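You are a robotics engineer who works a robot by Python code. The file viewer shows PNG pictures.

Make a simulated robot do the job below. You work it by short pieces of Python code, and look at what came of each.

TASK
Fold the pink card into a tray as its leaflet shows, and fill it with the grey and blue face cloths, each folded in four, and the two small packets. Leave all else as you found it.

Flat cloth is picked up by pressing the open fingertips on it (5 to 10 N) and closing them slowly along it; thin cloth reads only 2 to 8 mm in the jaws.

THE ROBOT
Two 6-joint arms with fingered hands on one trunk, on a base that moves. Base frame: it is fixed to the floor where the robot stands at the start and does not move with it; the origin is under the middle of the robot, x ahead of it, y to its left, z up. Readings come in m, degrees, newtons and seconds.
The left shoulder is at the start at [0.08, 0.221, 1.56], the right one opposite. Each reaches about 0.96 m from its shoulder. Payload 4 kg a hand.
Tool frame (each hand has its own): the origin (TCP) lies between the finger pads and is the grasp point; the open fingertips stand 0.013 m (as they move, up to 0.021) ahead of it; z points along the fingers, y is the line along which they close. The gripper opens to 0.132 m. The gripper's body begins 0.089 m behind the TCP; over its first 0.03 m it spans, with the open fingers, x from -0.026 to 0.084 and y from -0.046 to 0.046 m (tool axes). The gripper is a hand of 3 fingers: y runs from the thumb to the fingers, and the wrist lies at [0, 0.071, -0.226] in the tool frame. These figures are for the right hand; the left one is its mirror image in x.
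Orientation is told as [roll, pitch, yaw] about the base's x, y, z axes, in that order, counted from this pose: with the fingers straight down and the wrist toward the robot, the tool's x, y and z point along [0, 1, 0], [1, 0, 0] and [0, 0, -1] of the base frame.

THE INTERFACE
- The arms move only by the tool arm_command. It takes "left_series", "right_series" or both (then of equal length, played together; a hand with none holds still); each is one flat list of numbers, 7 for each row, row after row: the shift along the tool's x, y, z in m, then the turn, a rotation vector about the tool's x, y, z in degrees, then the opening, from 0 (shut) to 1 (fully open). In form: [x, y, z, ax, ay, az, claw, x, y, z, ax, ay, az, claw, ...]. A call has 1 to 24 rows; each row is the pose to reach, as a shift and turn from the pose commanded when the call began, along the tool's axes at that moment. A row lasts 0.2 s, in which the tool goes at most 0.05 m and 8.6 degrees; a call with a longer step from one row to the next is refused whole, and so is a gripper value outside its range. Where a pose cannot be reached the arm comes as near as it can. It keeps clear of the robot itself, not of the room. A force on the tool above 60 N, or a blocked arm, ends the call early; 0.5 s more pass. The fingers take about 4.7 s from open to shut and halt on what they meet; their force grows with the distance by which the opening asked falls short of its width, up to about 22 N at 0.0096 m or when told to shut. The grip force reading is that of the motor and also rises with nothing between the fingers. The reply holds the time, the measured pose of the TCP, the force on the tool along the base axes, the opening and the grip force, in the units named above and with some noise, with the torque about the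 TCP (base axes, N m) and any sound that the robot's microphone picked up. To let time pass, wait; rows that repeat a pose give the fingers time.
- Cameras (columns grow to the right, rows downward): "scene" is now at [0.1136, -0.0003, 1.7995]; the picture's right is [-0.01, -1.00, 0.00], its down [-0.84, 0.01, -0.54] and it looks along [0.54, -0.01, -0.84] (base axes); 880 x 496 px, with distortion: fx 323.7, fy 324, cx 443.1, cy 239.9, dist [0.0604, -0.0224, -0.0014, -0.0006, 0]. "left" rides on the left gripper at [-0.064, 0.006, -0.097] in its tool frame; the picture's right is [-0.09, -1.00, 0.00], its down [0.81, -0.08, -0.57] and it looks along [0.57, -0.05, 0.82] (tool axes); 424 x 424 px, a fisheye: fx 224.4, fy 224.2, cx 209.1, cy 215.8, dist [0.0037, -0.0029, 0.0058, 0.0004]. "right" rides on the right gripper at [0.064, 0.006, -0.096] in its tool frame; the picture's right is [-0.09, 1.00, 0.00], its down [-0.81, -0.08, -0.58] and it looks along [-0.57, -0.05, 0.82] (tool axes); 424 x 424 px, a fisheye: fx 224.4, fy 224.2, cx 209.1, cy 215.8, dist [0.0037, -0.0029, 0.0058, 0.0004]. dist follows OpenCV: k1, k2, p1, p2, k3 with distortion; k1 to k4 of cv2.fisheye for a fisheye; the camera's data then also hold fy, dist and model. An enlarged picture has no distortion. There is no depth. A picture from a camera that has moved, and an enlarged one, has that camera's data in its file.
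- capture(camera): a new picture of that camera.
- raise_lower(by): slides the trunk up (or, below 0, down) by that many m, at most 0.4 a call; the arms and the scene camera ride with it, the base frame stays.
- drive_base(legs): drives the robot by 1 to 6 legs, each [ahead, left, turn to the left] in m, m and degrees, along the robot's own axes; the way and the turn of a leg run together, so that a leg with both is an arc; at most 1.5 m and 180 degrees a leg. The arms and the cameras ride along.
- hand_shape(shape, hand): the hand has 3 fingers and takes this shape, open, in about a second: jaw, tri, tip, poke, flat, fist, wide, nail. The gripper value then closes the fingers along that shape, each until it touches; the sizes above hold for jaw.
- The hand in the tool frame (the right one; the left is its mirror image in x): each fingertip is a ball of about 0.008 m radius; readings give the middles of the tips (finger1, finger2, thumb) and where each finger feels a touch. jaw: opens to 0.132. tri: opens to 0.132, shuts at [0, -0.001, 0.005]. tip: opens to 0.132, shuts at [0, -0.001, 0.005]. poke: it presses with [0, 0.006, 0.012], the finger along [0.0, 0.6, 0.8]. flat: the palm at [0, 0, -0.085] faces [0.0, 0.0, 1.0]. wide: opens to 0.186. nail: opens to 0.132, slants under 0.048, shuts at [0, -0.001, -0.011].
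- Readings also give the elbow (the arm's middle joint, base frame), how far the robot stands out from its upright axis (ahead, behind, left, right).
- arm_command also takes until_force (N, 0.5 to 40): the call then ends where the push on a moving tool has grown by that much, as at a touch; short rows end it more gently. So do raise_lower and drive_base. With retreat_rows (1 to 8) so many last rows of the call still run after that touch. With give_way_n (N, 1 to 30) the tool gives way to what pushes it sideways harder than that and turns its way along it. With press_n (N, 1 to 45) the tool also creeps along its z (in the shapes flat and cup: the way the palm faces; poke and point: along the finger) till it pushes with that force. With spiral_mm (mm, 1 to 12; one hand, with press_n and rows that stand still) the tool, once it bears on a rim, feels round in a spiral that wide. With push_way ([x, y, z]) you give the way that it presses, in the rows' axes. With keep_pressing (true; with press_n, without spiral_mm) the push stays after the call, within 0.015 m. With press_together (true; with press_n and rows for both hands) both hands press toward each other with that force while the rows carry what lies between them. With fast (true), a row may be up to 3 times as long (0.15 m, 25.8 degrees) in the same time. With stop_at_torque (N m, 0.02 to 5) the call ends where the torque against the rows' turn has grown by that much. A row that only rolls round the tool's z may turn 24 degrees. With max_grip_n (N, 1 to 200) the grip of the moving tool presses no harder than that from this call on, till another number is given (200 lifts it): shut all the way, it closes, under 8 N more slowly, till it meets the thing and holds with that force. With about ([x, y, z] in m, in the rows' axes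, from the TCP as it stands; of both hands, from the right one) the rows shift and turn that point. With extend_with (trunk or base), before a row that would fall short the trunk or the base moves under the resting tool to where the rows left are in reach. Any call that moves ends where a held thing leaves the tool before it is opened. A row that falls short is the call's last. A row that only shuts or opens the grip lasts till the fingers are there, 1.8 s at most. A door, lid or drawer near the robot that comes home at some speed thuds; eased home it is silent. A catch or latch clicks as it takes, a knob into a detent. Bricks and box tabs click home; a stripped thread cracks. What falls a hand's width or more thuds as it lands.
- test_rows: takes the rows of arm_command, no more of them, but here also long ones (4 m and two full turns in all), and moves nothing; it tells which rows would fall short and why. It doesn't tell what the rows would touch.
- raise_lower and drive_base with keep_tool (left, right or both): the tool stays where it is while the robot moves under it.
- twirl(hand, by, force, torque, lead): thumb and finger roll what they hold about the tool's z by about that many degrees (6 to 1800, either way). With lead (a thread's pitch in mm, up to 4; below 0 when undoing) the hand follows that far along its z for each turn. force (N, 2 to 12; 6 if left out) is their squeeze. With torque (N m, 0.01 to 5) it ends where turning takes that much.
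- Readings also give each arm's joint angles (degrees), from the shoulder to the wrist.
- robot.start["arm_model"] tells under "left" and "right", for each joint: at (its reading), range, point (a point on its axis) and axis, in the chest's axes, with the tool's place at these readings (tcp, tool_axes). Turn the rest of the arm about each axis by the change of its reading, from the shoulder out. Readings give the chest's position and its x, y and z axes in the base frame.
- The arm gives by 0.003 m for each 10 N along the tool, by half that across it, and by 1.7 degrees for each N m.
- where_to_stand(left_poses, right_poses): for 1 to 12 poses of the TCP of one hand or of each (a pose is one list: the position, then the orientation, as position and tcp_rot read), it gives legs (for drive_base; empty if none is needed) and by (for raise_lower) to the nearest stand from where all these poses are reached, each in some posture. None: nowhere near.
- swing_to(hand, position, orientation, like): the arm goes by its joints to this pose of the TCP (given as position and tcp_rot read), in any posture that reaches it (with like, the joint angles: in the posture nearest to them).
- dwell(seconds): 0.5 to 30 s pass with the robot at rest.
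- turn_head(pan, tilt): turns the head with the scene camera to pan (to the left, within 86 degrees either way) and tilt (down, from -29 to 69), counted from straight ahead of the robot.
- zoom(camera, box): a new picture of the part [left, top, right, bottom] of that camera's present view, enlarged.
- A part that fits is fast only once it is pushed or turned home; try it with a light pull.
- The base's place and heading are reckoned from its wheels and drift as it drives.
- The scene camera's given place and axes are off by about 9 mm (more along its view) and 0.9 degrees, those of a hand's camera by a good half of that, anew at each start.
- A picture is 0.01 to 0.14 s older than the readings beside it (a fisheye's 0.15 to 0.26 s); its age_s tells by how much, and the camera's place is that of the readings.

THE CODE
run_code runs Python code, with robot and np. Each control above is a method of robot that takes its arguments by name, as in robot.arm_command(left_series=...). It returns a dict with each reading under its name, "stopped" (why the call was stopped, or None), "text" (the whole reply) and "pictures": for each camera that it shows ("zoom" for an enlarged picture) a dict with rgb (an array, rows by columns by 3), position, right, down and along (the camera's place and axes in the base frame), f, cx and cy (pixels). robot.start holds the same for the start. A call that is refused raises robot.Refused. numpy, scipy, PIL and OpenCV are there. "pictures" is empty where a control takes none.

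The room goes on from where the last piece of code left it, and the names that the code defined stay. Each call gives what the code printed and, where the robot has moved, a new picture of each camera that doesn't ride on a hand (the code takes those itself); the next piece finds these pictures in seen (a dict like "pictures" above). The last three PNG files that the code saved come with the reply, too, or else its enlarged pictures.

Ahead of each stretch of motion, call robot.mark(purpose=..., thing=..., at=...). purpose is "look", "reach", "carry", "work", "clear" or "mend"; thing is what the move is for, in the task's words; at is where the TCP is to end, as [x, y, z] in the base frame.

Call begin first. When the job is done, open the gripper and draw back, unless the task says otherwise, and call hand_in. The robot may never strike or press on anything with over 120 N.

Request:
begin()

```text
The code runs in /workdir/runs/start0.
time_s: 0.0
left_position: [0.5876, 0.3427, 0.9468]
left_tcp_rot: [0.0, 0.1, 0.0]
left_wrist_force: [0.0, 0.0, 0.0]
left_torque: [0.0, 0.0, 0.0]
left_gripper_width: 0.132
left_grip_force: 0.0
left_shape: jaw
left_fingertips: [[-0.0121, 0.0737, 0.0048], [0.0127, 0.074, 0.0047], [0.0004, -0.0747, 0.0037]]
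left_joint angles: [11.9, 38.5, 0.0, 38.2, -8.5, -115.8, -12.9]
left_elbow: [0.337, 0.275, 1.29]
right_position: [0.6015, -0.1814, 0.9471]
right_tcp_rot: [0.0, 0.1, 0.0]
right_wrist_force: [0.0, 0.0, 0.0]
right_torque: [0.0, 0.0, 0.0]
right_gripper_width: 0.132
right_grip_force: 0.1
right_shape: jaw
right_fingertips: [[0.0123, 0.0736, 0.0048], [-0.0125, 0.0743, 0.0042], [-0.0006, -0.0754, 0.0038]]
right_joint angles: [-3.8, 39.2, 0.0, 36.9, 2.7, -115.9, 4.1]
right_elbow: [0.346, -0.203, 1.294]
trunk travel left (down, up): [-0.813, 0.027]
robot x, y, heading: [-0.0026, -0.0001, 0.1]
stands out: [0.73, 0.29, 0.39, 0.3]
chest position: [0.0056, 0.0007, 1.5601]
chest axes: [[1.0, 0.0, -0.0036], [0.0, 1.0, -0.0004], [0.0036, 0.0004, 1.0]]
head pan, tilt: [-0.8, 56.8]
at 0 s; pictures: scene
```

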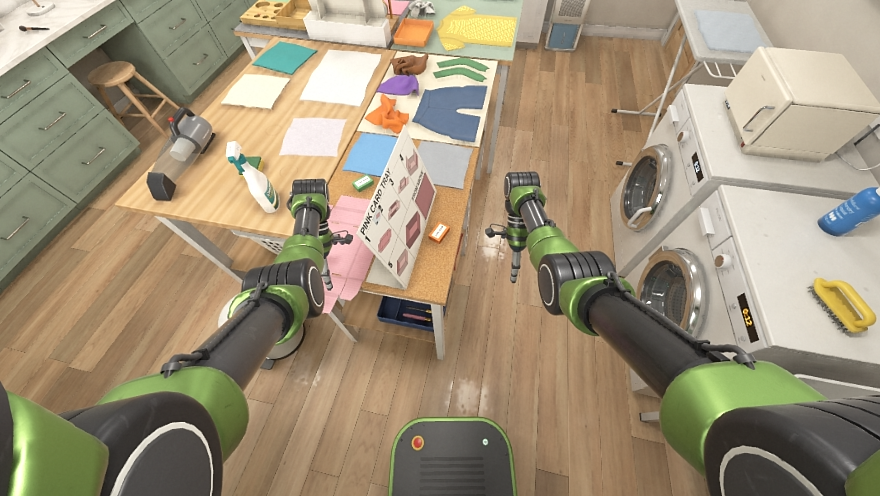

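```python
import json
print({k:(v if k not in('pictures','text') else None) for k,v in robot.start.items()})
from PIL import Image
def save(p,name):
    Image.fromarray(p['rgb']).save(name)
z=robot.zoom(camera='scene',box=[340,125,460,295]); print(z['text']); save(z['pictures']['zoom'],'z1.png')
z=robot.zoom(camera='scene',box=[270,110,500,340]); save(z['pictures']['zoom'],'z2.png')
l=robot.capture(camera='left'); r=robot.capture(camera='right')
Image.fromarray(np.hstack([l['pictures']['left']['rgb'],r['pictures']['right']['rgb']])).resize((1696,848),Image.LANCZOS).save('lr.png')
print({k:v for k,v in z['pictures']['zoom'].items() if k!='rgb'}, z['pictures']['zoom']['rgb'].shape)
print({k:v for k,v in l['pictures']['left'].items() if k!='rgb'})
```

```text
{'stopped': None, 'text': None, 'time_s': 0.0, 'left_position': [0.5876, 0.3427, 0.9468], 'left_tcp_rot': [0.0, 0.1, 0.0], 'left_wrist_force': [0.0, 0.0, 0.0], 'left_torque': [0.0, 0.0, 0.0], 'left_gripper_width': 0.132, 'left_grip_force': 0.0, 'left_shape': 'jaw', 'left_fingertips': [[-0.0121, 0.0737, 0.0048], [0.0127, 0.074, 0.0047], [0.0004, -0.0747, 0.0037]], 'left_joint angles': [11.9, 38.5, 0.0, 38.2, -8.5, -115.8, -12.9], 'left_elbow': [0.337, 0.275, 1.29], 'right_position': [0.6015, -0.1814, 0.9471], 'right_tcp_rot': [0.0, 0.1, 0.0], 'right_wrist_force': [0.0, 0.0, 0.0], 'right_torque': [0.0, 0.0, 0.0], 'right_gripper_width': 0.132, 'right_grip_force': 0.1, 'right_shape': 'jaw', 'right_fingertips': [[0.0123, 0.0736, 0.0048], [-0.0125, 0.0743, 0.0042], [-0.0006, -0.0754, 0.0038]], 'right_joint angles': [-3.8, 39.2, 0.0, 36.9, 2.7, -115.9, 4.1], 'right_elbow': [0.346, -0.203, 1.294], 'trunk travel left (down, up)': [-0.813, 0.027], 'robot x, y, heading': [-0.0026, -0.0001, 0.1], 'stands out': [0.73, 0.29, 0.39,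 0.3], 'chest position': [0.0056, 0.0007, 1.5601], 'chest axes': [[1.0, 0.0, -0.0036], [0.0, 1.0, -0.0004], [0.0036, 0.0004, 1.0]], 'head pan, tilt': [-0.8, 56.8], 'pictures': None, 'arm_model': {'left': {'at': [11.93, 38.5, 0.0, 38.23, -8.48, -115.78, -12.93], 'range': [[-107.0, 107.0], [-66.0, 124.0], [0.0, 0.0], [2.0, 147.0], [-164.0, 164.0], [-115.0, 115.0], [-172.0, 172.0]], 'point': [[0.0741, 0.2201, 0.1041], [0.0744, 0.2201, 0.0005], [0.1433, 0.2347, -0.0873], [0.3329, 0.2747, -0.2684], [0.4288, 0.2949, -0.3301], [0.6504, 0.3418, -0.3827], [0.6057, 0.3418, -0.4365]], 'axis': [[-0.0036, -0.0004, 1.0], [0.2068, -0.9784, 0.0003], [0.0, 0.0, 0.0], [0.2068, -0.9784, 0.0003], [-0.9531, -0.2014, 0.2261], [0.1719, -0.9746, -0.1434], [0.6389, -0.0005, 0.7693]], 'slides': [False, False, False, False, False, False, False], 'tcp': [0.5809, 0.3419, -0.6087], 'tool_axes': [[0.0002, 1.0, 0.0005], [1.0, -0.0002, 0.0051], [0.0051, 0.0005, -1.0]]}, 'right': {'at': [-3.8, 39.23, 0.0, 36.92, 2.7, -115.94, 4.1], 'range': [[-107.0, 107.0], [-66.0, 124.0], [0.0, 0.0], [2.0, 147.0], [-164.0, 164.0], [-115.0, 115.0], [-172.0, 172.0]], 'point': [[0.0741, -0.2216, 0.1039], [0.0744, -0.2215, 0.0003], [0.1458, -0.2168, -0.0866], [0.3414, -0.2038, -0.2652], [0.4386, -0.1973, -0.3279], [0.6641, -0.1823, -0.3827], [0.6194, -0.1823, -0.4366]], 'axis': [[0.0036, 0.0004, -1.0], [0.0662, -0.9978, -0.0002], [0.0, 0.0, 0.0], [0.0662, -0.9978, -0.0002], [0.9697, 0.0644, -0.2358], [0.0551, -0.9974, -0.0459], [-0.6383, 0.0002, -0.7698]], 'slides': [False, False, False, False, False, False, False], 'tcp': [0.5947, -0.1823, -0.6087], 'tool_axes': [[0.0, 1.0, 0.0003], [1.0, 0.0, 0.0059], [0.0059, 0.0003, -1.0]]}}}
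2.95 times; it has an f, cx and cy of its own
{'position': array([ 1.1360e-01, -3.0000e-04,  1.7995e+00]), 'right': array([-1.480e-02, -9.999e-01,  5.000e-04]), 'down': array([-0.8387,  0.0122, -0.5445]), 'along': array([ 0.5444, -0.0085, -0.8388]), 'f': 707.3, 'cx': 563.8, 'cy': 280.1, 'age_s': 0.052} (497, 880, 3)
{'position': array([0.5948, 0.2778, 1.0435]), 'right': array([-0.9957, -0.0927,  0.0014]), 'down': array([-0.075 ,  0.8146,  0.5751]), 'along': array([-0.0545,  0.5725, -0.8181]), 'f': 224.4, 'cx': 209.1, 'cy': 215.8, 'fy': 224.2, 'dist': array([ 0.0037, -0.0029,  0.0058,  0.0004]), 'model': 'fisheye', 'age_s': 0.248}
at 0 s; pictures: z1.png, z2.png, lr.png
```

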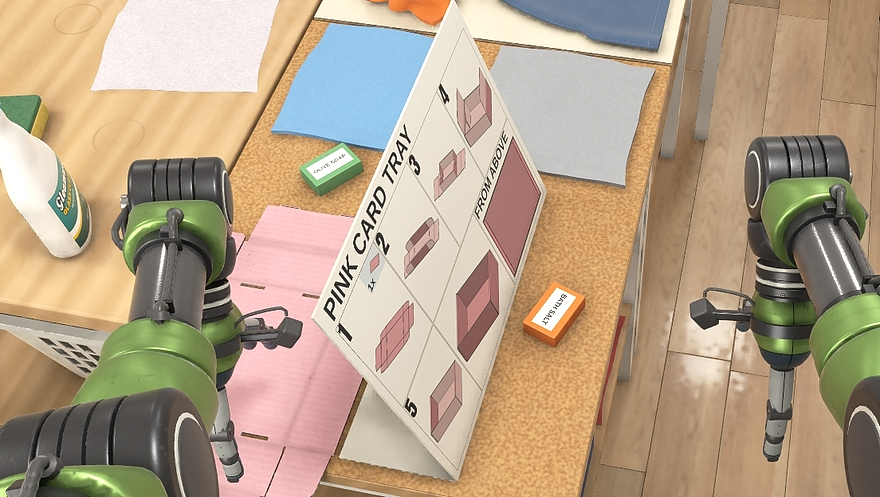

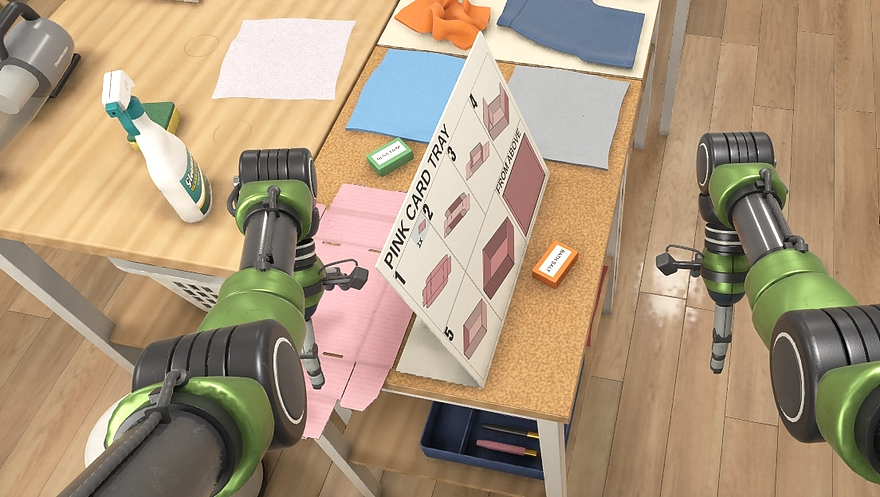

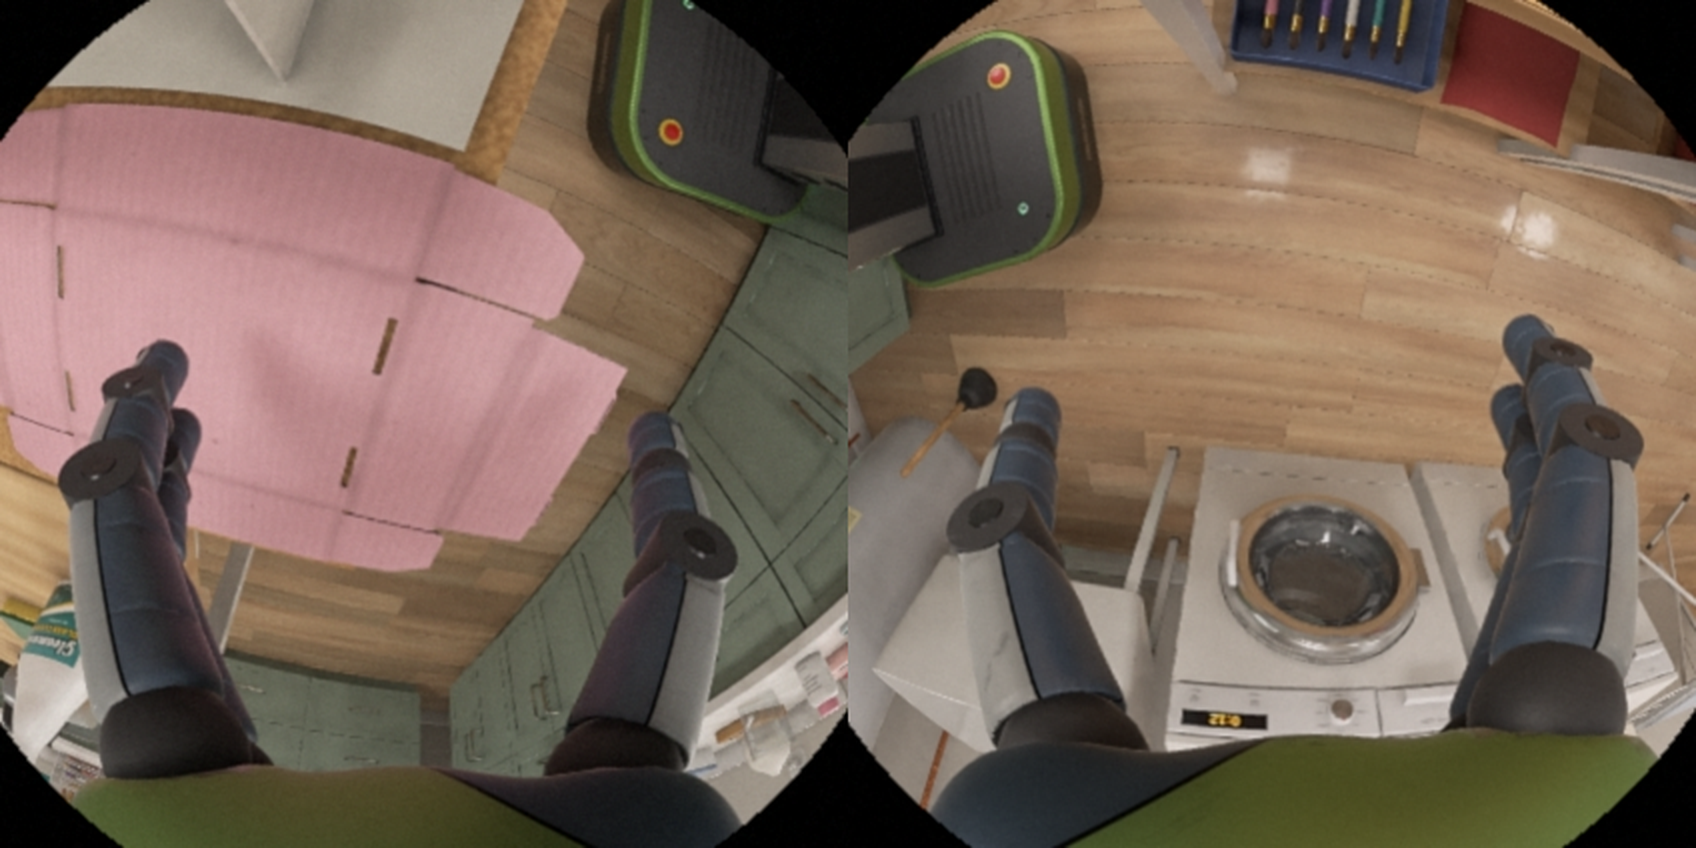

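```python
import cv2
Z={}
def zoom(box,cam='scene'):
    return robot.zoom(camera=cam,box=box)['pictures']['zoom']
def ray(p,u,v):
    f=p['f']; fy=p.get('fy',f)
    pt=np.array([[[u,v]]],float)
    K=np.array([[f,0,p['cx']],[0,fy,p['cy']],[0,0,1.]])
    if p.get('model')=='fisheye':
        x,y=cv2.fisheye.undistortPoints(pt,K,np.array(p['dist'],float))[0,0]
    elif 'dist' in p:
        x,y=cv2.undistortPoints(pt,K,np.array(p['dist'],float))[0,0]
    else:
        x,y=(u-p['cx'])/f,(v-p['cy'])/fy
    d=np.array(p['along'])+x*np.array(p['right'])+y*np.array(p['down'])
    return d/np.linalg.norm(d)
def onz(p,u,v,z):
    d=ray(p,u,v);o=np.array(p['position']);return o+d*(z-o[2])/d[2]
def proj(p,P):
    P=np.atleast_2d(np.array(P,float))-np.array(p['position'])
    c=np.stack([P@np.array(p['right']),P@np.array(p['down']),P@np.array(p['along'])],1)
    f=p['f']; fy=p.get('fy',f)
    K=np.array([[f,0,p['cx']],[0,fy,p['cy']],[0,0,1.]])
    if p.get('model')=='fisheye':
        r=np.hypot(c[:,0],c[:,1])+1e-12; th=np.arctan2(r,c[:,2]); k=p['dist']
        td=th*(1+k[0]*th**2+k[1]*th**4+k[2]*th**6+k[3]*th**8)
        return np.stack([p['cx']+f*td*c[:,0]/r,p['cy']+fy*td*c[:,1]/r],1)
    if 'dist' in p:
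        x=c[:,0]/c[:,2];y=c[:,1]/c[:,2];k1,k2,p1,p2,k3=p['dist'];r2=x*x+y*y
        s=1+k1*r2+k2*r2**2+k3*r2**3
        return np.stack([p['cx']+f*(x*s+2*p1*x*y+p2*(r2+2*x*x)),p['cy']+fy*(y*s+p1*(r2+2*y*y)+2*p2*x*y)],1)
    return np.stack([p['cx']+f*c[:,0]/c[:,2],p['cy']+fy*c[:,1]/c[:,2]],1)
def tri(obs):
    A=np.zeros((3,3));b=np.zeros(3)
    for p,u,v in obs:
        d=ray(p,u,v);M=np.eye(3)-np.outer(d,d);A+=M;b+=M@np.array(p['position'])
    X=np.linalg.solve(A,b)
    return X,[float(np.linalg.norm(np.cross(ray(p,u,v),X-np.array(p['position'])))) for p,u,v in obs]
L0=l['pictures']['left'];R0=r['pictures']['right'];S0=robot.start['pictures']['scene']
z1=zoom([340,125,460,295])
zs=[zoom([340,y,480,y+82]) for y in (125,170,215)]
print([ (z['f'],z['cx'],z['cy'],z['rgb'].shape) for z in zs+[z1]])
# leaflet corners in z1
C=np.array([[312,317],[453,0],[547,196],[455,480]],float)
rays=[ray(z1,*c) for c in C]
W,H=1600,1100
Hm=cv2.getPerspectiveTransform(np.float32([[0,0],[W,0],[W,H],[0,H]]),np.float32(C))
acc=np.zeros((H,W,3));cnt=np.zeros((H,W,1))
for z in zs:
    s=z['f']/z1['f']
    M=np.array([[s,0,z['cx']-s*z1['cx']],[0,s,z['cy']-s*z1['cy']],[0,0,1]])@Hm
    im=cv2.warpPerspective(z['rgb'],M,(W,H),flags=cv2.WARP_INVERSE_MAP|cv2.INTER_CUBIC)
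    m=cv2.warpPerspective(np.ones(z['rgb'].shape[:2],np.float32),M,(W,H),flags=cv2.WARP_INVERSE_MAP)>0.999
    acc+=im*m[...,None];cnt+=m[...,None]
Image.fromarray((acc/np.maximum(cnt,1)).astype(np.uint8)).save('leaf.png')
```

```text
[(1983.6, 640.7, 696.9, (497, 880, 3)), (1973.5, 640.0, 423.6, (497, 880, 3)), (1967.6, 639.3, 150.9, (497, 880, 3)), (953.7, 565.9, 335.2, (497, 880, 3))]
at 0 s; pictures: leaf.png
```

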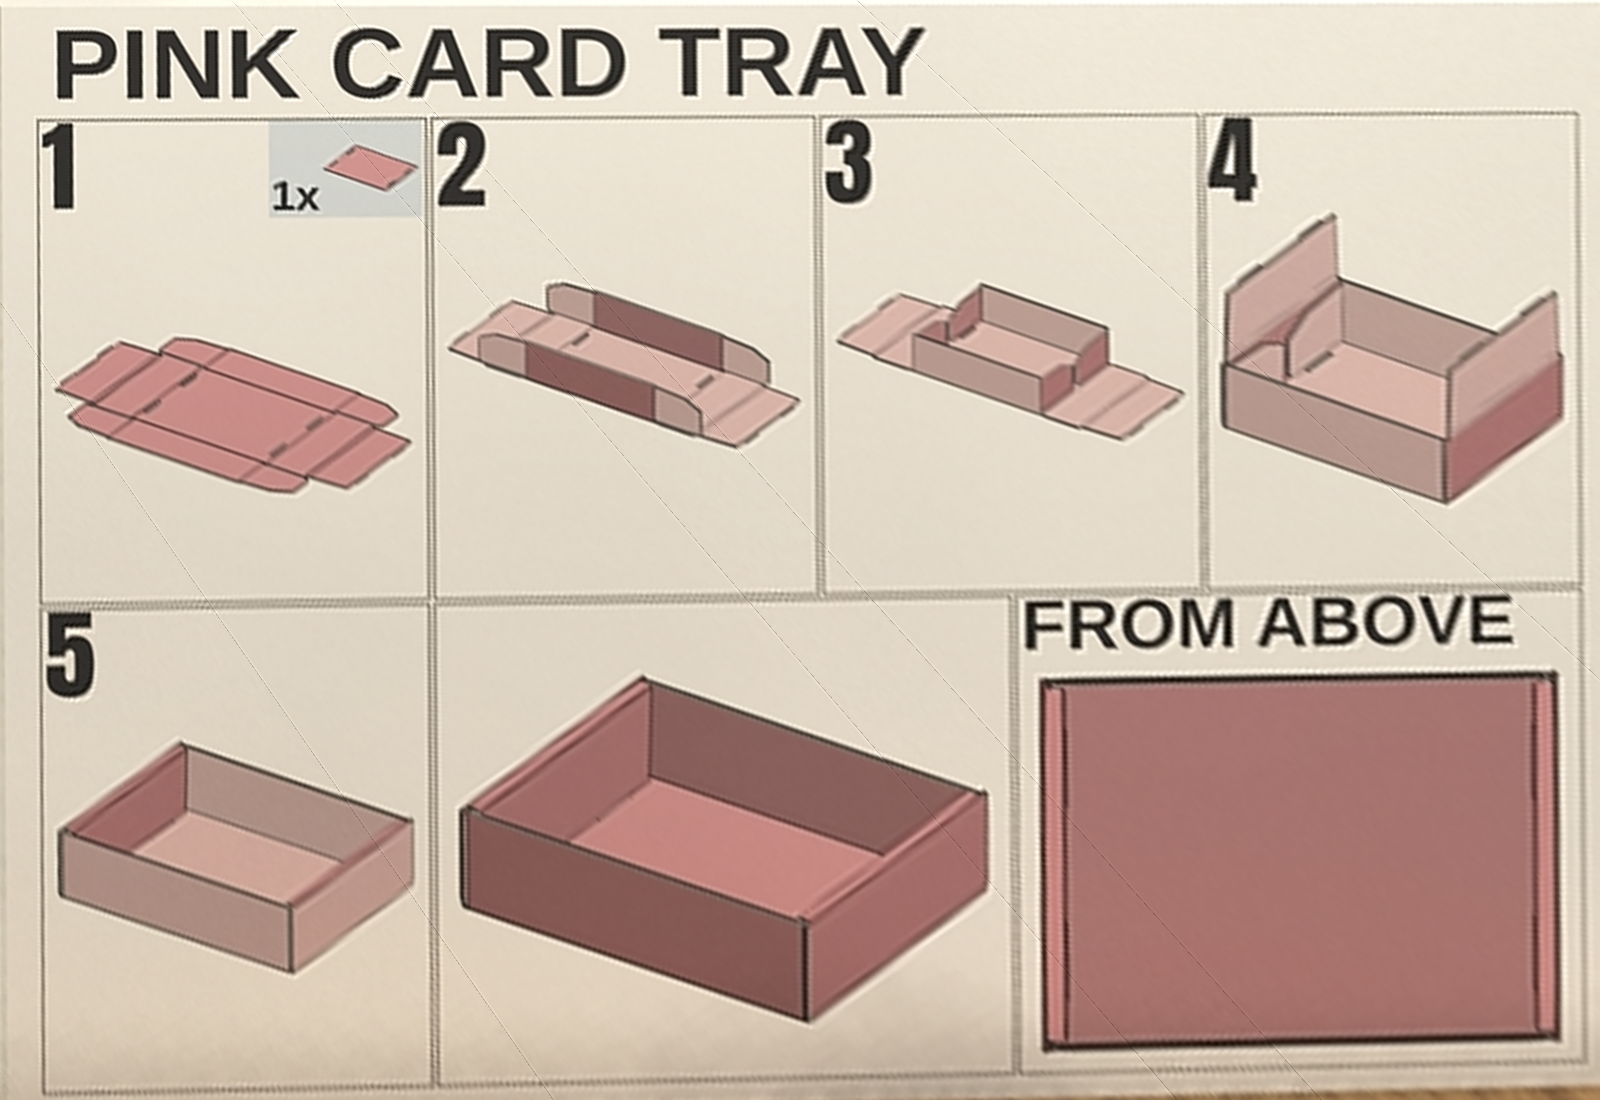

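```python
za=zoom([290,180,430,260]); zb=zoom([290,245,430,325])
Image.fromarray(np.vstack([za['rgb'],zb['rgb']])).save('a.png')
zl1=zoom([0,0,212,212],'left'); zl2=zoom([120,30,340,300],'left')
print(zl1['rgb'].shape,zl2['rgb'].shape,zl1['f'],zl2['f'])
Image.fromarray(L0['rgb']).resize((1272,1272),Image.LANCZOS).save('b.png')
Image.fromarray(np.hstack([zl1['rgb'],zl2['rgb']])).save('c.png')
```

```text
(424, 424, 3) (424, 424, 3) 196.0 243.6
at 0 s; pictures: a.png, b.png, c.png
```

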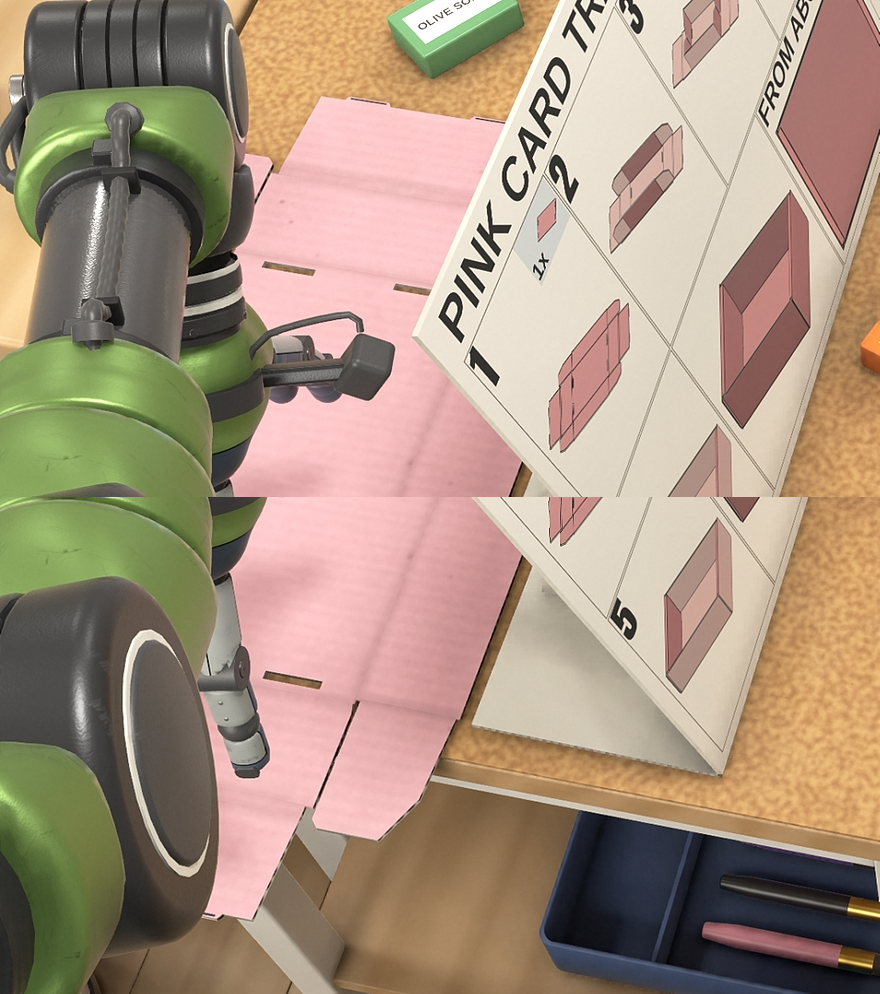

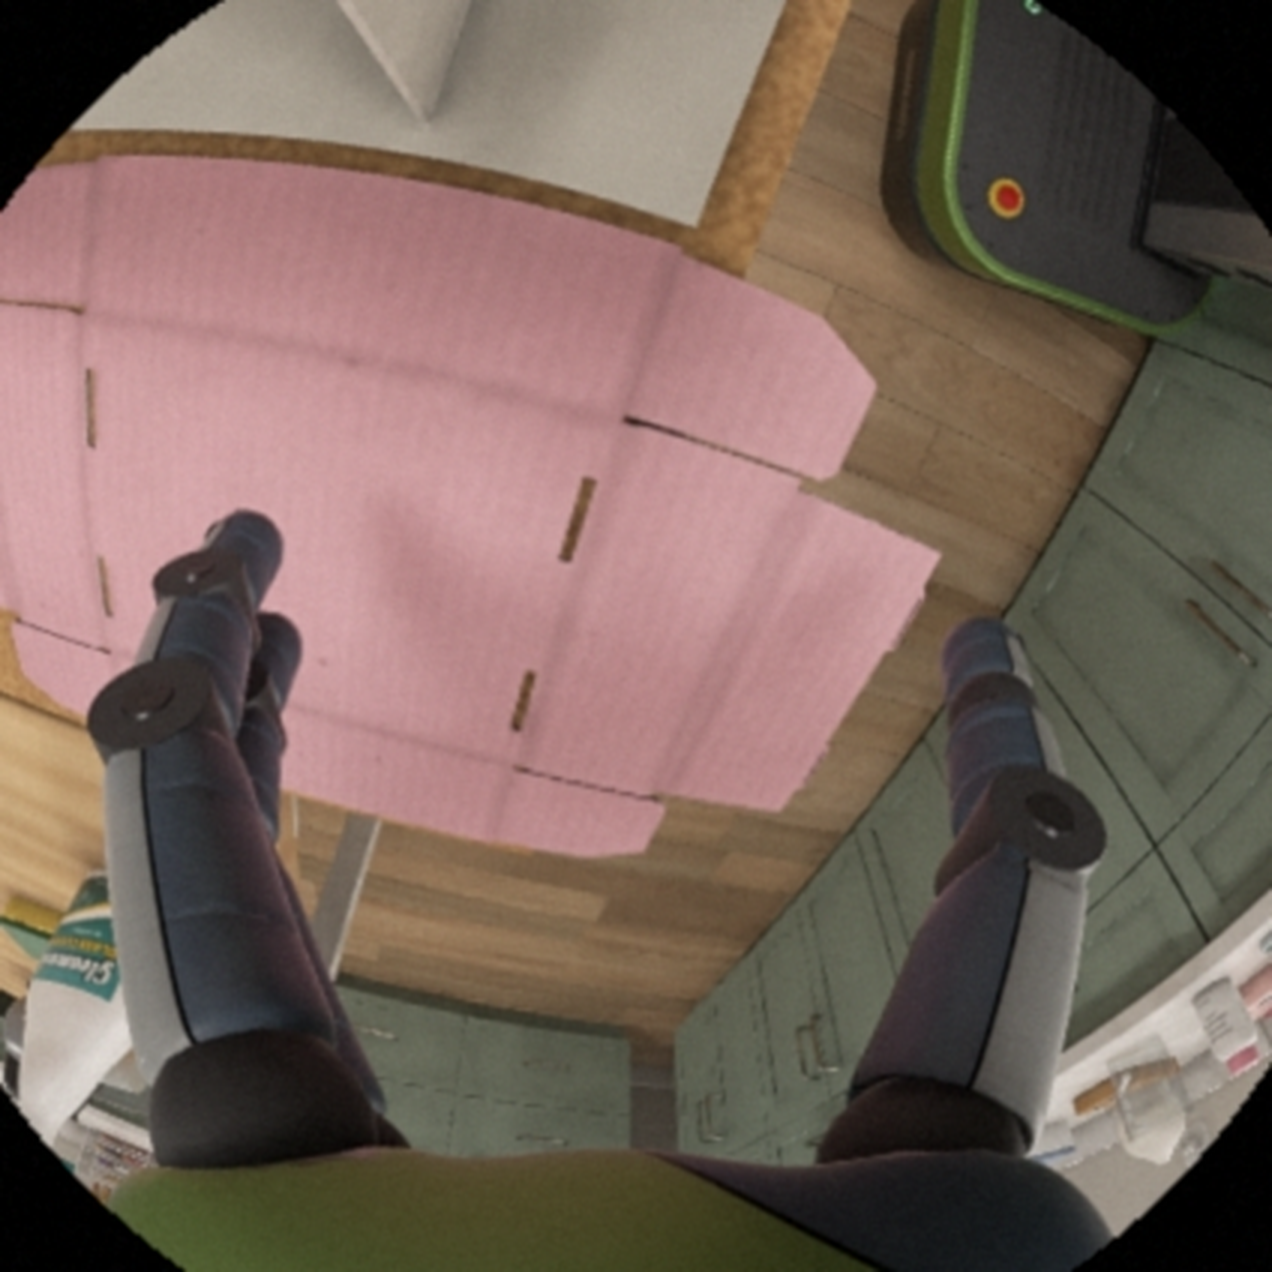

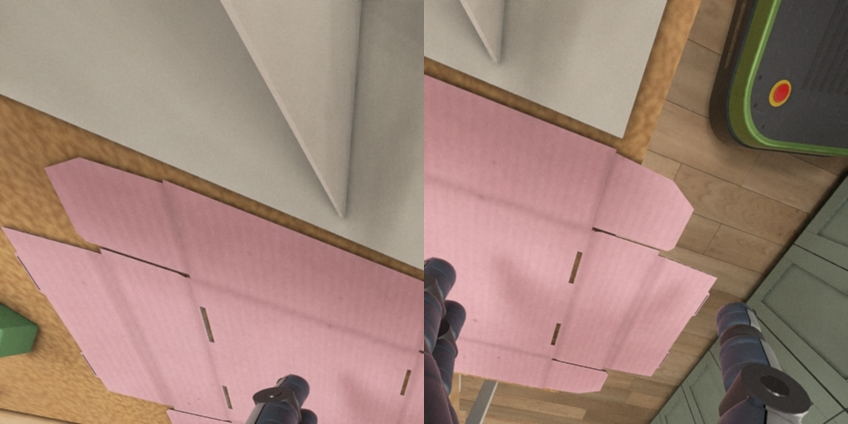

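```python
def b(u,v): return ((u+.5)/3-.5,(v+.5)/3-.5)
pairs=[((zb,293,680-497),b(577,520)),((zb,358,702-497),b(625,419)),((zb,253,920-497),b(941,553)),((zb,473,725-497),b(697,226)),((za,288,269),b(105,587)),((zb,379,839-497),b(877,386))]
for a,bb in pairs:
    print(tri([a,(L0,*bb)]))
def ortho(p,z,x0,x1,y0,y1,s=2000,grid=0.05):
    xs=np.arange(x1,x0,-1/s);ys=np.arange(y1,y0,-1/s)
    X,Y=np.meshgrid(xs,ys,indexing='ij')
    uv=proj(p,np.stack([X.ravel(),Y.ravel(),np.full(X.size,z)],1)).astype(np.float32)
    im=cv2.remap(p['rgb'],uv[:,0].reshape(X.shape),uv[:,1].reshape(X.shape),cv2.INTER_CUBIC)
    im=np.ascontiguousarray(im)
    if grid:
        ov=im.copy()
        for x in np.arange(np.ceil(x0/grid)*grid,x1,grid):
            r_=int(round((x1-x)*s));cv2.line(ov,(0,r_),(im.shape[1],r_),(0,0,255),1);cv2.putText(im,'%.2f'%x,(2,r_-2),0,0.45,(0,0,200),1);cv2.putText(ov,'%.2f'%x,(2,r_-2),0,0.45,(0,0,200),1)
        for y in np.arange(np.ceil(y0/grid)*grid,y1,grid):
            c=int(round((y1-y)*s));cv2.line(ov,(c,0),(c,im.shape[0]),(0,0,255),1);cv2.putText(im,'%.2f'%y,(c+2,12),0,0.45,(0,0,200),1);cv2.putText(ov,'%.2f'%y,(c+2,12),0,0.45,(0,0,200),1)
        im=cv2.addWeighted(im,0.75,ov,0.25,0)
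    return im
zw=zoom([250,110,520,330])
```

```text
(array([0.59945964, 0.34645821, 0.8620604 ]), [0.012697075727275103, 0.012697075727275341])
(array([0.59147366, 0.31865557, 0.84337652]), [0.014242645842856377, 0.014242645842856297])
(array([0.47550482, 0.3523931 , 0.8423385 ]), [0.01312854054968292, 0.013128540549682925])
(array([0.57998762, 0.25962213, 0.82379232]), [0.014005541638942598, 0.01400554163894269])
(array([0.77145498, 0.36998779, 0.88537983]), [0.013480369465722543, 0.013480369465722352])
(array([0.51538584, 0.29854988, 0.83794464]), [0.014432847627403544, 0.01443284762740344])
at 0 s; pictures: 014_zoom.png
```

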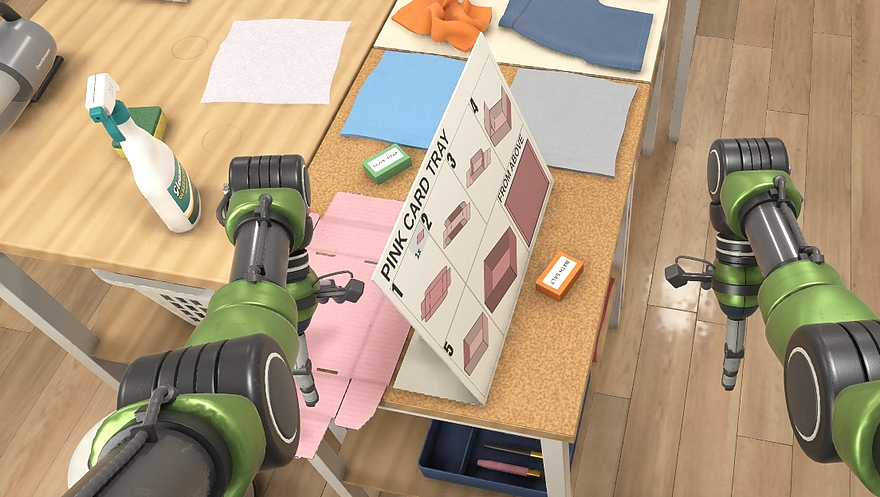

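```python
from scipy.spatial.transform import Rotation as Rot
from scipy.optimize import least_squares
R00=np.array([[0,1,0],[1,0,0],[0,0,-1.]]).T
def Rof(rpy): return Rot.from_euler('xyz',rpy,degrees=True).as_matrix()@R00
def rpyof(R): return Rot.from_matrix(R@R00.T).as_euler('xyz',degrees=True)
def tips(st,h):
    return np.array(st[h+'_position'])+np.array(st[h+'_fingertips'])@Rof(st[h+'_tcp_rot']).T
st=robot.start
def draw(p,pts,scale=1,rad=0.008,col=(255,0,0),im=None):
    if im is None: im=np.ascontiguousarray(cv2.resize(p['rgb'],None,fx=scale,fy=scale,interpolation=cv2.INTER_CUBIC))
    for P in pts:
        u,v=(proj(p,P)[0]+.5)*scale-.5
        rr=rad/np.linalg.norm(P-np.array(p['position']))*p['f']*scale
        cv2.circle(im,(int(round(u)),int(round(v))),max(int(rr),2),col,1)
    return im
zc=zoom([450,230,590,310])
T=np.vstack([tips(st,'left'),tips(st,'right')])
Image.fromarray(np.vstack([draw(za,T)[250:],draw(zb,T)[100:350],draw(zc,T)])).save('a.png')
Image.fromarray(np.hstack([draw(L0,T[:3],2),draw(R0,T[3:],2)])).save('b.png')
for z in (za,zb,zc): print(proj(z,T).round(1))
print(proj(L0,T[:3]),proj(R0,T[3:]))
```

```text
[[ 276.8  395.3]
 [ 227.4  395.3]
 [ 195.2  665.4]
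 [1266.7  360. ]
 [1315.4  357.6]
 [1326.3  624.2]]
[[ 276.6   -8.7]
 [ 227.2   -8.7]
 [ 194.9  261.7]
 [1267.5  -44. ]
 [1316.3  -46.4]
 [1327.2  220.5]]
[[-710.    84.6]
 [-759.4   84.6]
 [-791.6  354.7]
 [ 279.9   49.3]
 [ 328.6   46.9]
 [ 339.5  313.5]]
[[ 80.82233655 179.06025316]
 [ 88.33740836 215.49635525]
 [331.85882231 218.52004383]] [[338.49684328 177.80254538]
 [331.84886978 214.65040263]
 [ 86.95717253 217.8687665 ]]
at 0 s; pictures: a.png, b.png
```

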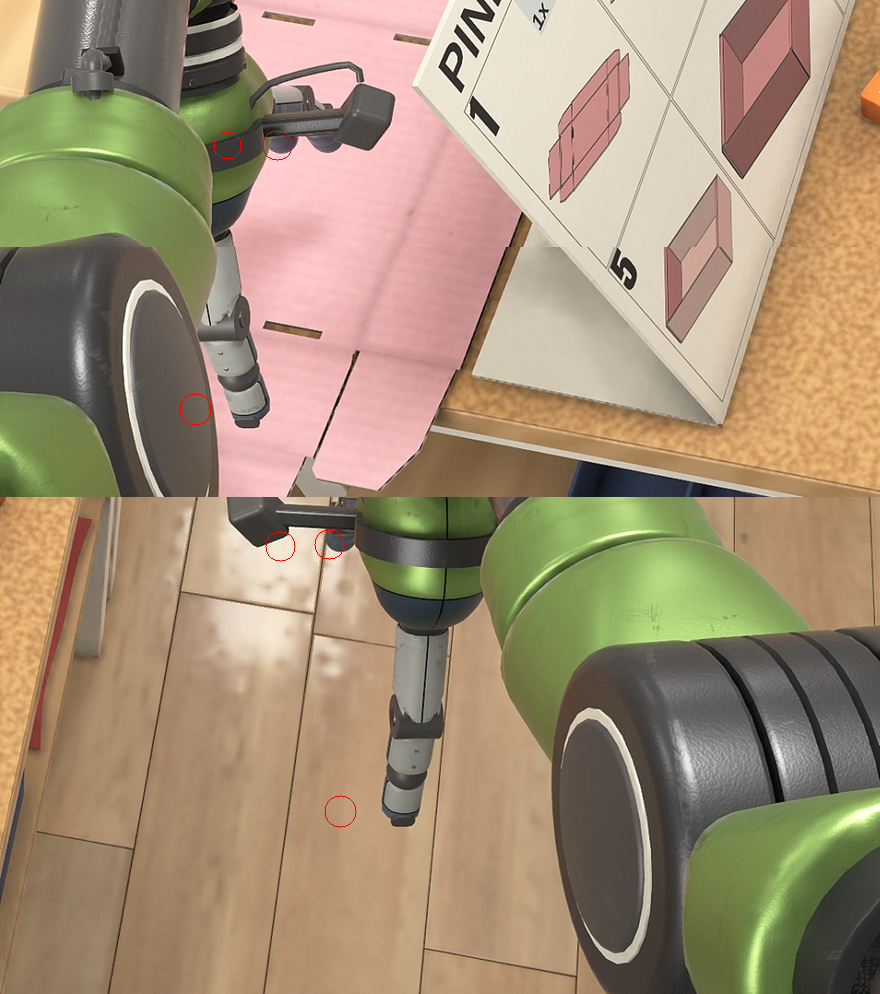

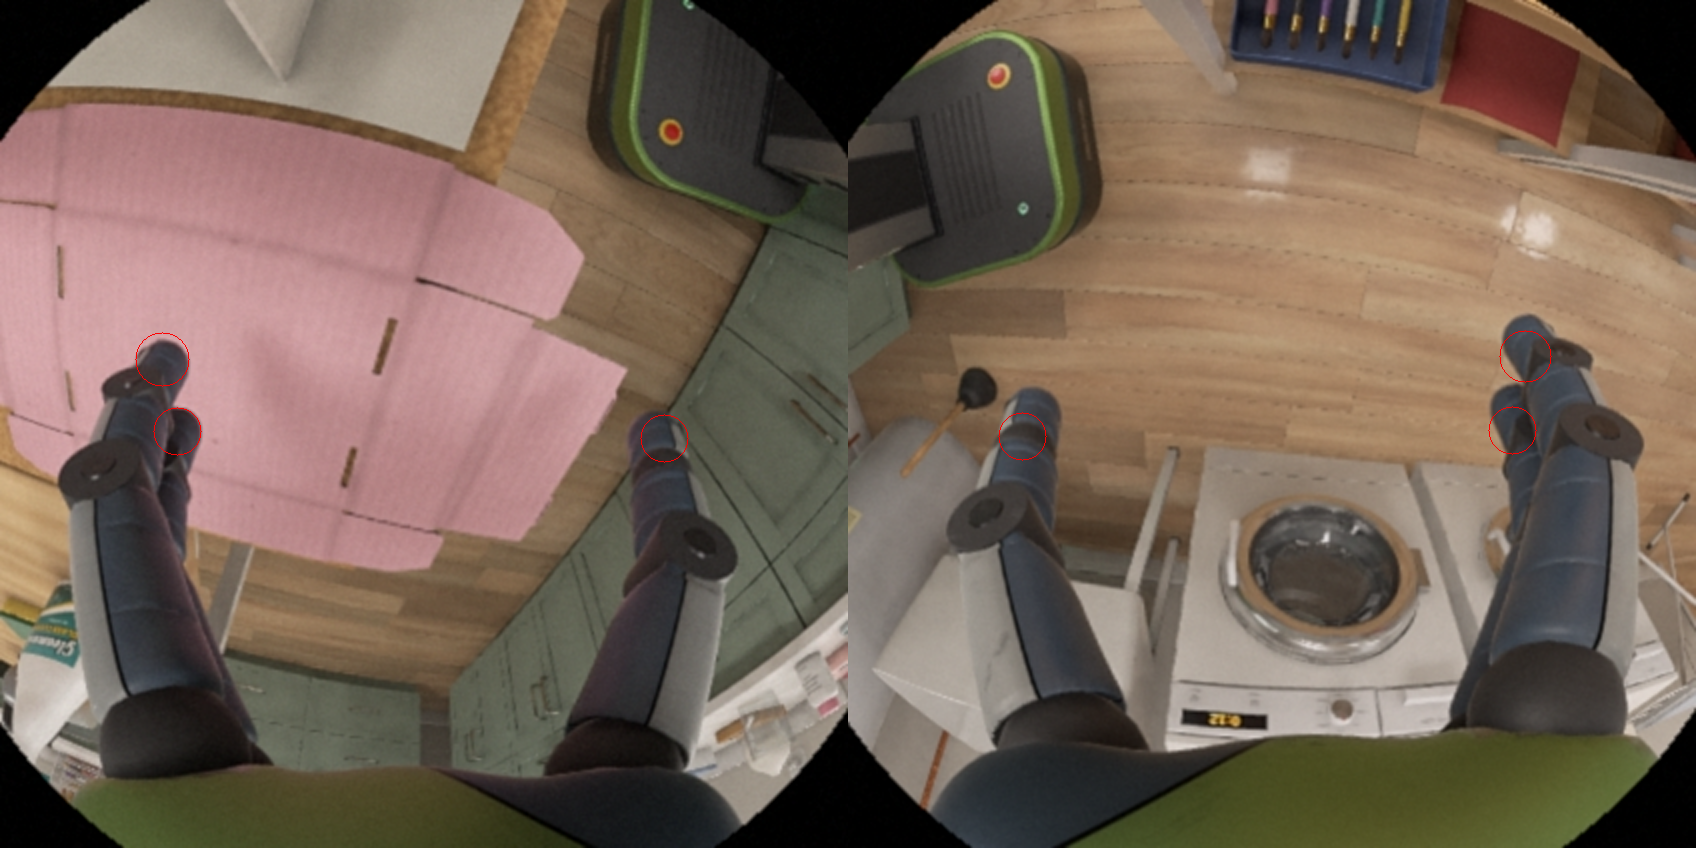

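```python
zz=[zoom([45,155,125,235],'left'),zoom([290,175,370,255],'left'),zoom([295,145,375,225],'right'),zoom([50,170,130,250],'right')]
ims=[draw(z,T[:3] if i<2 else T[3:]) for i,z in enumerate(zz)]
Image.fromarray(np.vstack([np.hstack(ims[:2]),np.hstack(ims[2:])])).save('a.png')
for i,z in enumerate(zz): print(z['f'],proj(z,T[:3] if i<2 else T[3:]).round(1))
# mosaic of sharp zooms of left camera
ZL=[zoom([x,y,x+110,y+110],'left') for x in (0,70,140,210) for y in (20,100,180)]
def mosaic(zs,z,x0,x1,y0,y1,s=2000,fix=lambda p:p):
    acc=None
    for p in zs:
        p=fix(p)
        im=ortho(p,z,x0,x1,y0,y1,s,0).astype(float)
        q=dict(p);h,w=p['rgb'].shape[:2]
        wy=np.minimum(np.arange(h),np.arange(h)[::-1]);wx=np.minimum(np.arange(w),np.arange(w)[::-1])
        q['rgb']=(np.outer(wy,wx)/(h*w/4)).astype(np.float32)**2
        m=np.clip(ortho(q,z,x0,x1,y0,y1,s,0),0,1)[...,None]
        if acc is None: acc=im*m;cnt=m
        else: acc+=im*m;cnt=cnt+m
    return (acc/np.maximum(cnt,1e-9)).clip(0,255).astype(np.uint8)
Image.fromarray(mosaic(ZL,0.83,0.42,1.05,0.15,0.65,2000)).save('b.png')
```

```text
800.3 [[ 219.8  157.9]
 [ 262.1  305.6]
 [1226.2  317.6]]
839.6 [[-861.8   59.2]
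 [-817.4  214.1]
 [ 194.   226.7]]
775.0 [[ 196.5  199.8]
 [ 158.9  345. ]
 [-781.1  357.3]]
842.5 [[1286.9   76.4]
 [1246.1  234.2]
 [ 224.2  247.6]]
at 0 s; pictures: a.png, b.png
```

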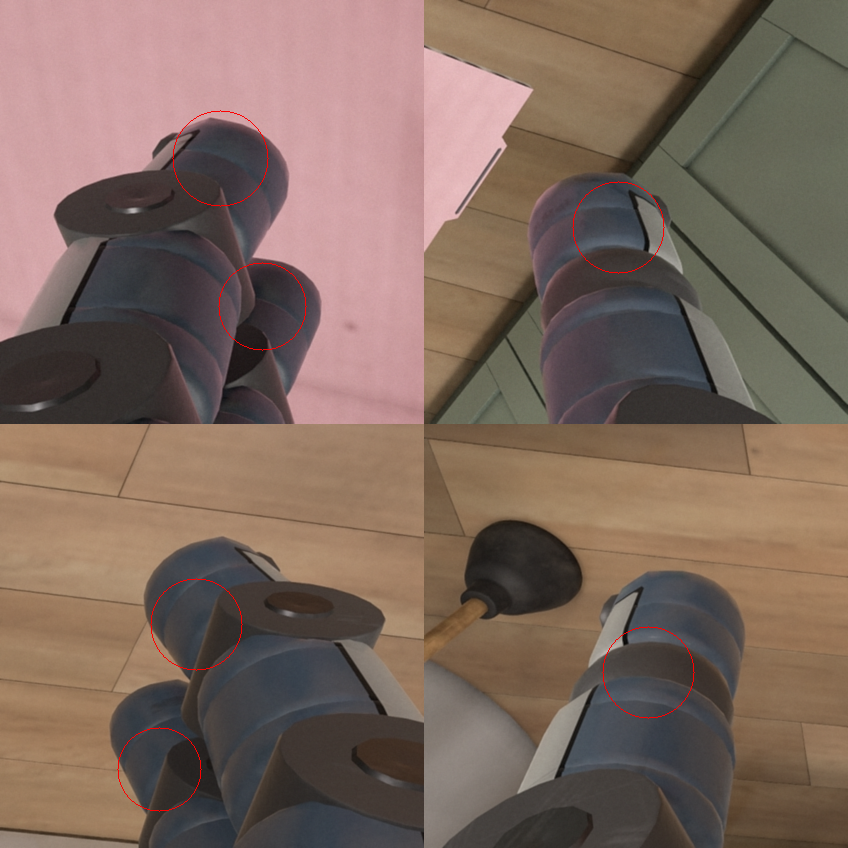

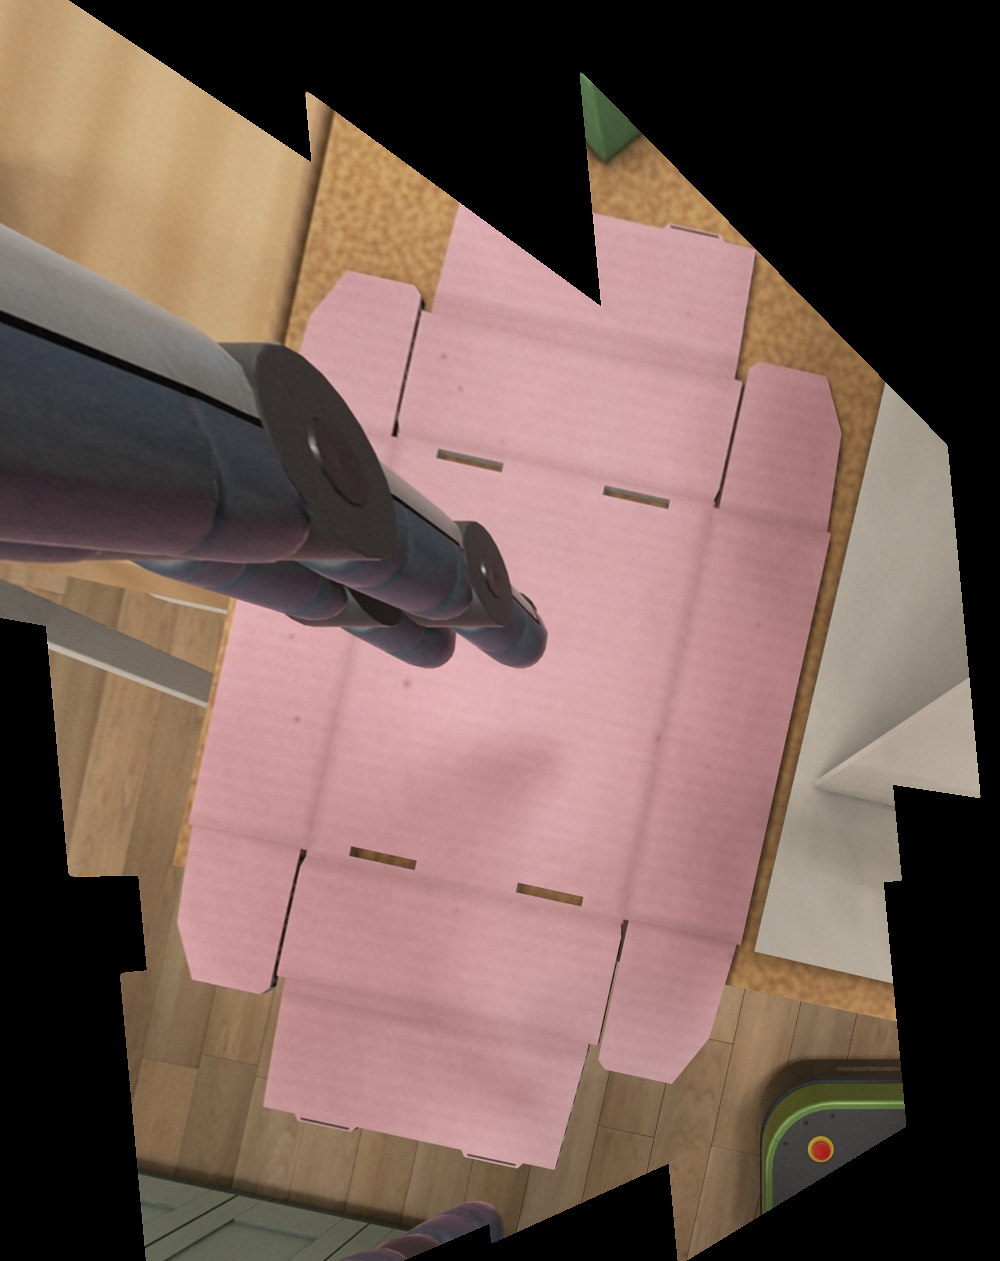

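```python
CAL={'scene':np.zeros(6),'left':np.zeros(6),'right':np.zeros(6)}
def fixc(p,c):
    q=dict(p);M=np.stack([p['right'],p['down'],p['along']],1).astype(float)
    U,_,Vt=np.linalg.svd(M);M=U@Vt
    q['position']=np.array(p['position'])+M@c[:3]
    M2=M@Rot.from_rotvec(c[3:]).as_matrix()
    q['right'],q['down'],q['along']=M2.T
    return q
def mpx(u,v): return proj(L0,[1.05-v/2000,0.65-u/2000,0.83])[0]
# card points: name, mosaic px, scene obs
cp=[('slotNR',(549.5,894.5),(zb,293,183)),('cutNR',(625,921),(zb,358,205)),('cornNR',(555,1168),(zb,253,422)),('leaf',(755,951),(zb,473,228)),
    ('slotFL',(470,460.5),(za,288.5,268.5)),('earNR',(672,1083),(zb,379,341)),('earNR2',(707,1042),(zb,422,302)),('wallNR',(741,945),(zb,459,222)),('stepNR',(598,1045),(zb,307,310)),('stepFL',(423,311),(za,273,173))]
tipobs=[('scene',za,0,326,389),('scene',za,1,281,389),('scene',zb,2,250,261),('scene',zc,5,402,309),('scene',zc,3,341,40),
 ('left',zz[0],0,233,174),('left',zz[0],1,271,309),('left',zz[1],2,168,230),('right',zz[2],3,199,168),('right',zz[2],4,160,306),('right',zz[3],5,261,207)]
def res(x):
    c={'scene':x[:6],'left':x[6:12],'right':x[12:18]};z=x[18];r=[]
    for n,m,(p,u,v) in cp:
        A=onz(fixc(L0,c['left']),*mpx(*m),z);B=onz(fixc(p,c['scene']),u,v,z)
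        r+=list((A-B)[:2]/0.001)
    for cam,p,i,u,v in tipobs:
        q=fixc(p,c[cam]);d=np.linalg.norm(T[i]-q['position'])
        r+=list((proj(q,T[i])[0]-[u,v])*d/p['f']/(0.0015 if cam=='scene' else 0.0025))
    r+=list(x[:3]/0.007)+list(x[3:6]/0.012)+list(x[6:9]/0.004)+list(x[9:12]/0.007)+list(x[12:15]/0.004)+list(x[15:18]/0.007)
    return np.array(r)
s=least_squares(res,np.r_[np.zeros(18),0.83]);print(s.x.round(4));print(res(s.x).round(1));print(np.sqrt(np.diag(np.linalg.inv(s.jac.T@s.jac))).round(4))
CAL={'scene':s.x[:6],'left':s.x[6:12],'right':s.x[12:18]};ZT=s.x[18]
fs=lambda p:fixc(p,CAL['scene']);fl=lambda p:fixc(p,CAL['left']);fr=lambda p:fixc(p,CAL['right'])
Image.fromarray(ortho(fs(zw),ZT,0.4,1.5,-0.15,0.85,1200,0.1)).save('a.png')
```

```text
[-8.300e-03  2.000e-04  1.050e-02 -3.500e-03 -1.910e-02  2.900e-03
  5.000e-04 -1.000e-03 -4.300e-03 -9.000e-04  7.000e-04  1.300e-03
 -2.300e-03  5.200e-03 -3.200e-03 -2.000e-03 -1.200e-03  1.000e-04
  8.431e-01]
[ 0.2  0.1  0.9  0.5  0.3  0.3  0.6  0.5 -0.1 -0.3 -0.6  0.3 -1.8  2.4
 -0.  -0.6  0.3 -3.5 -0.   0.4  1.1  0.3 -0.4  0.3 -0.2 -1.2  0.2 -0.1
 -0.5  0.2  0.1 -0.3  0.2  0.2  0.3  0.1  0.  -0.1  0.2  0.5 -0.5  0.3
 -1.2  0.   1.5 -0.3 -1.6  0.2  0.1 -0.2 -1.1 -0.1  0.1  0.2 -0.6  1.3
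 -0.8 -0.3 -0.2  0. ]
[0.0051 0.005  0.0024 0.0051 0.0049 0.0023 0.0013 0.0013 0.0017 0.006
 0.0037 0.0034 0.0016 0.0014 0.0019 0.0068 0.0067 0.0065 0.0021]
at 0 s; pictures: a.png
```

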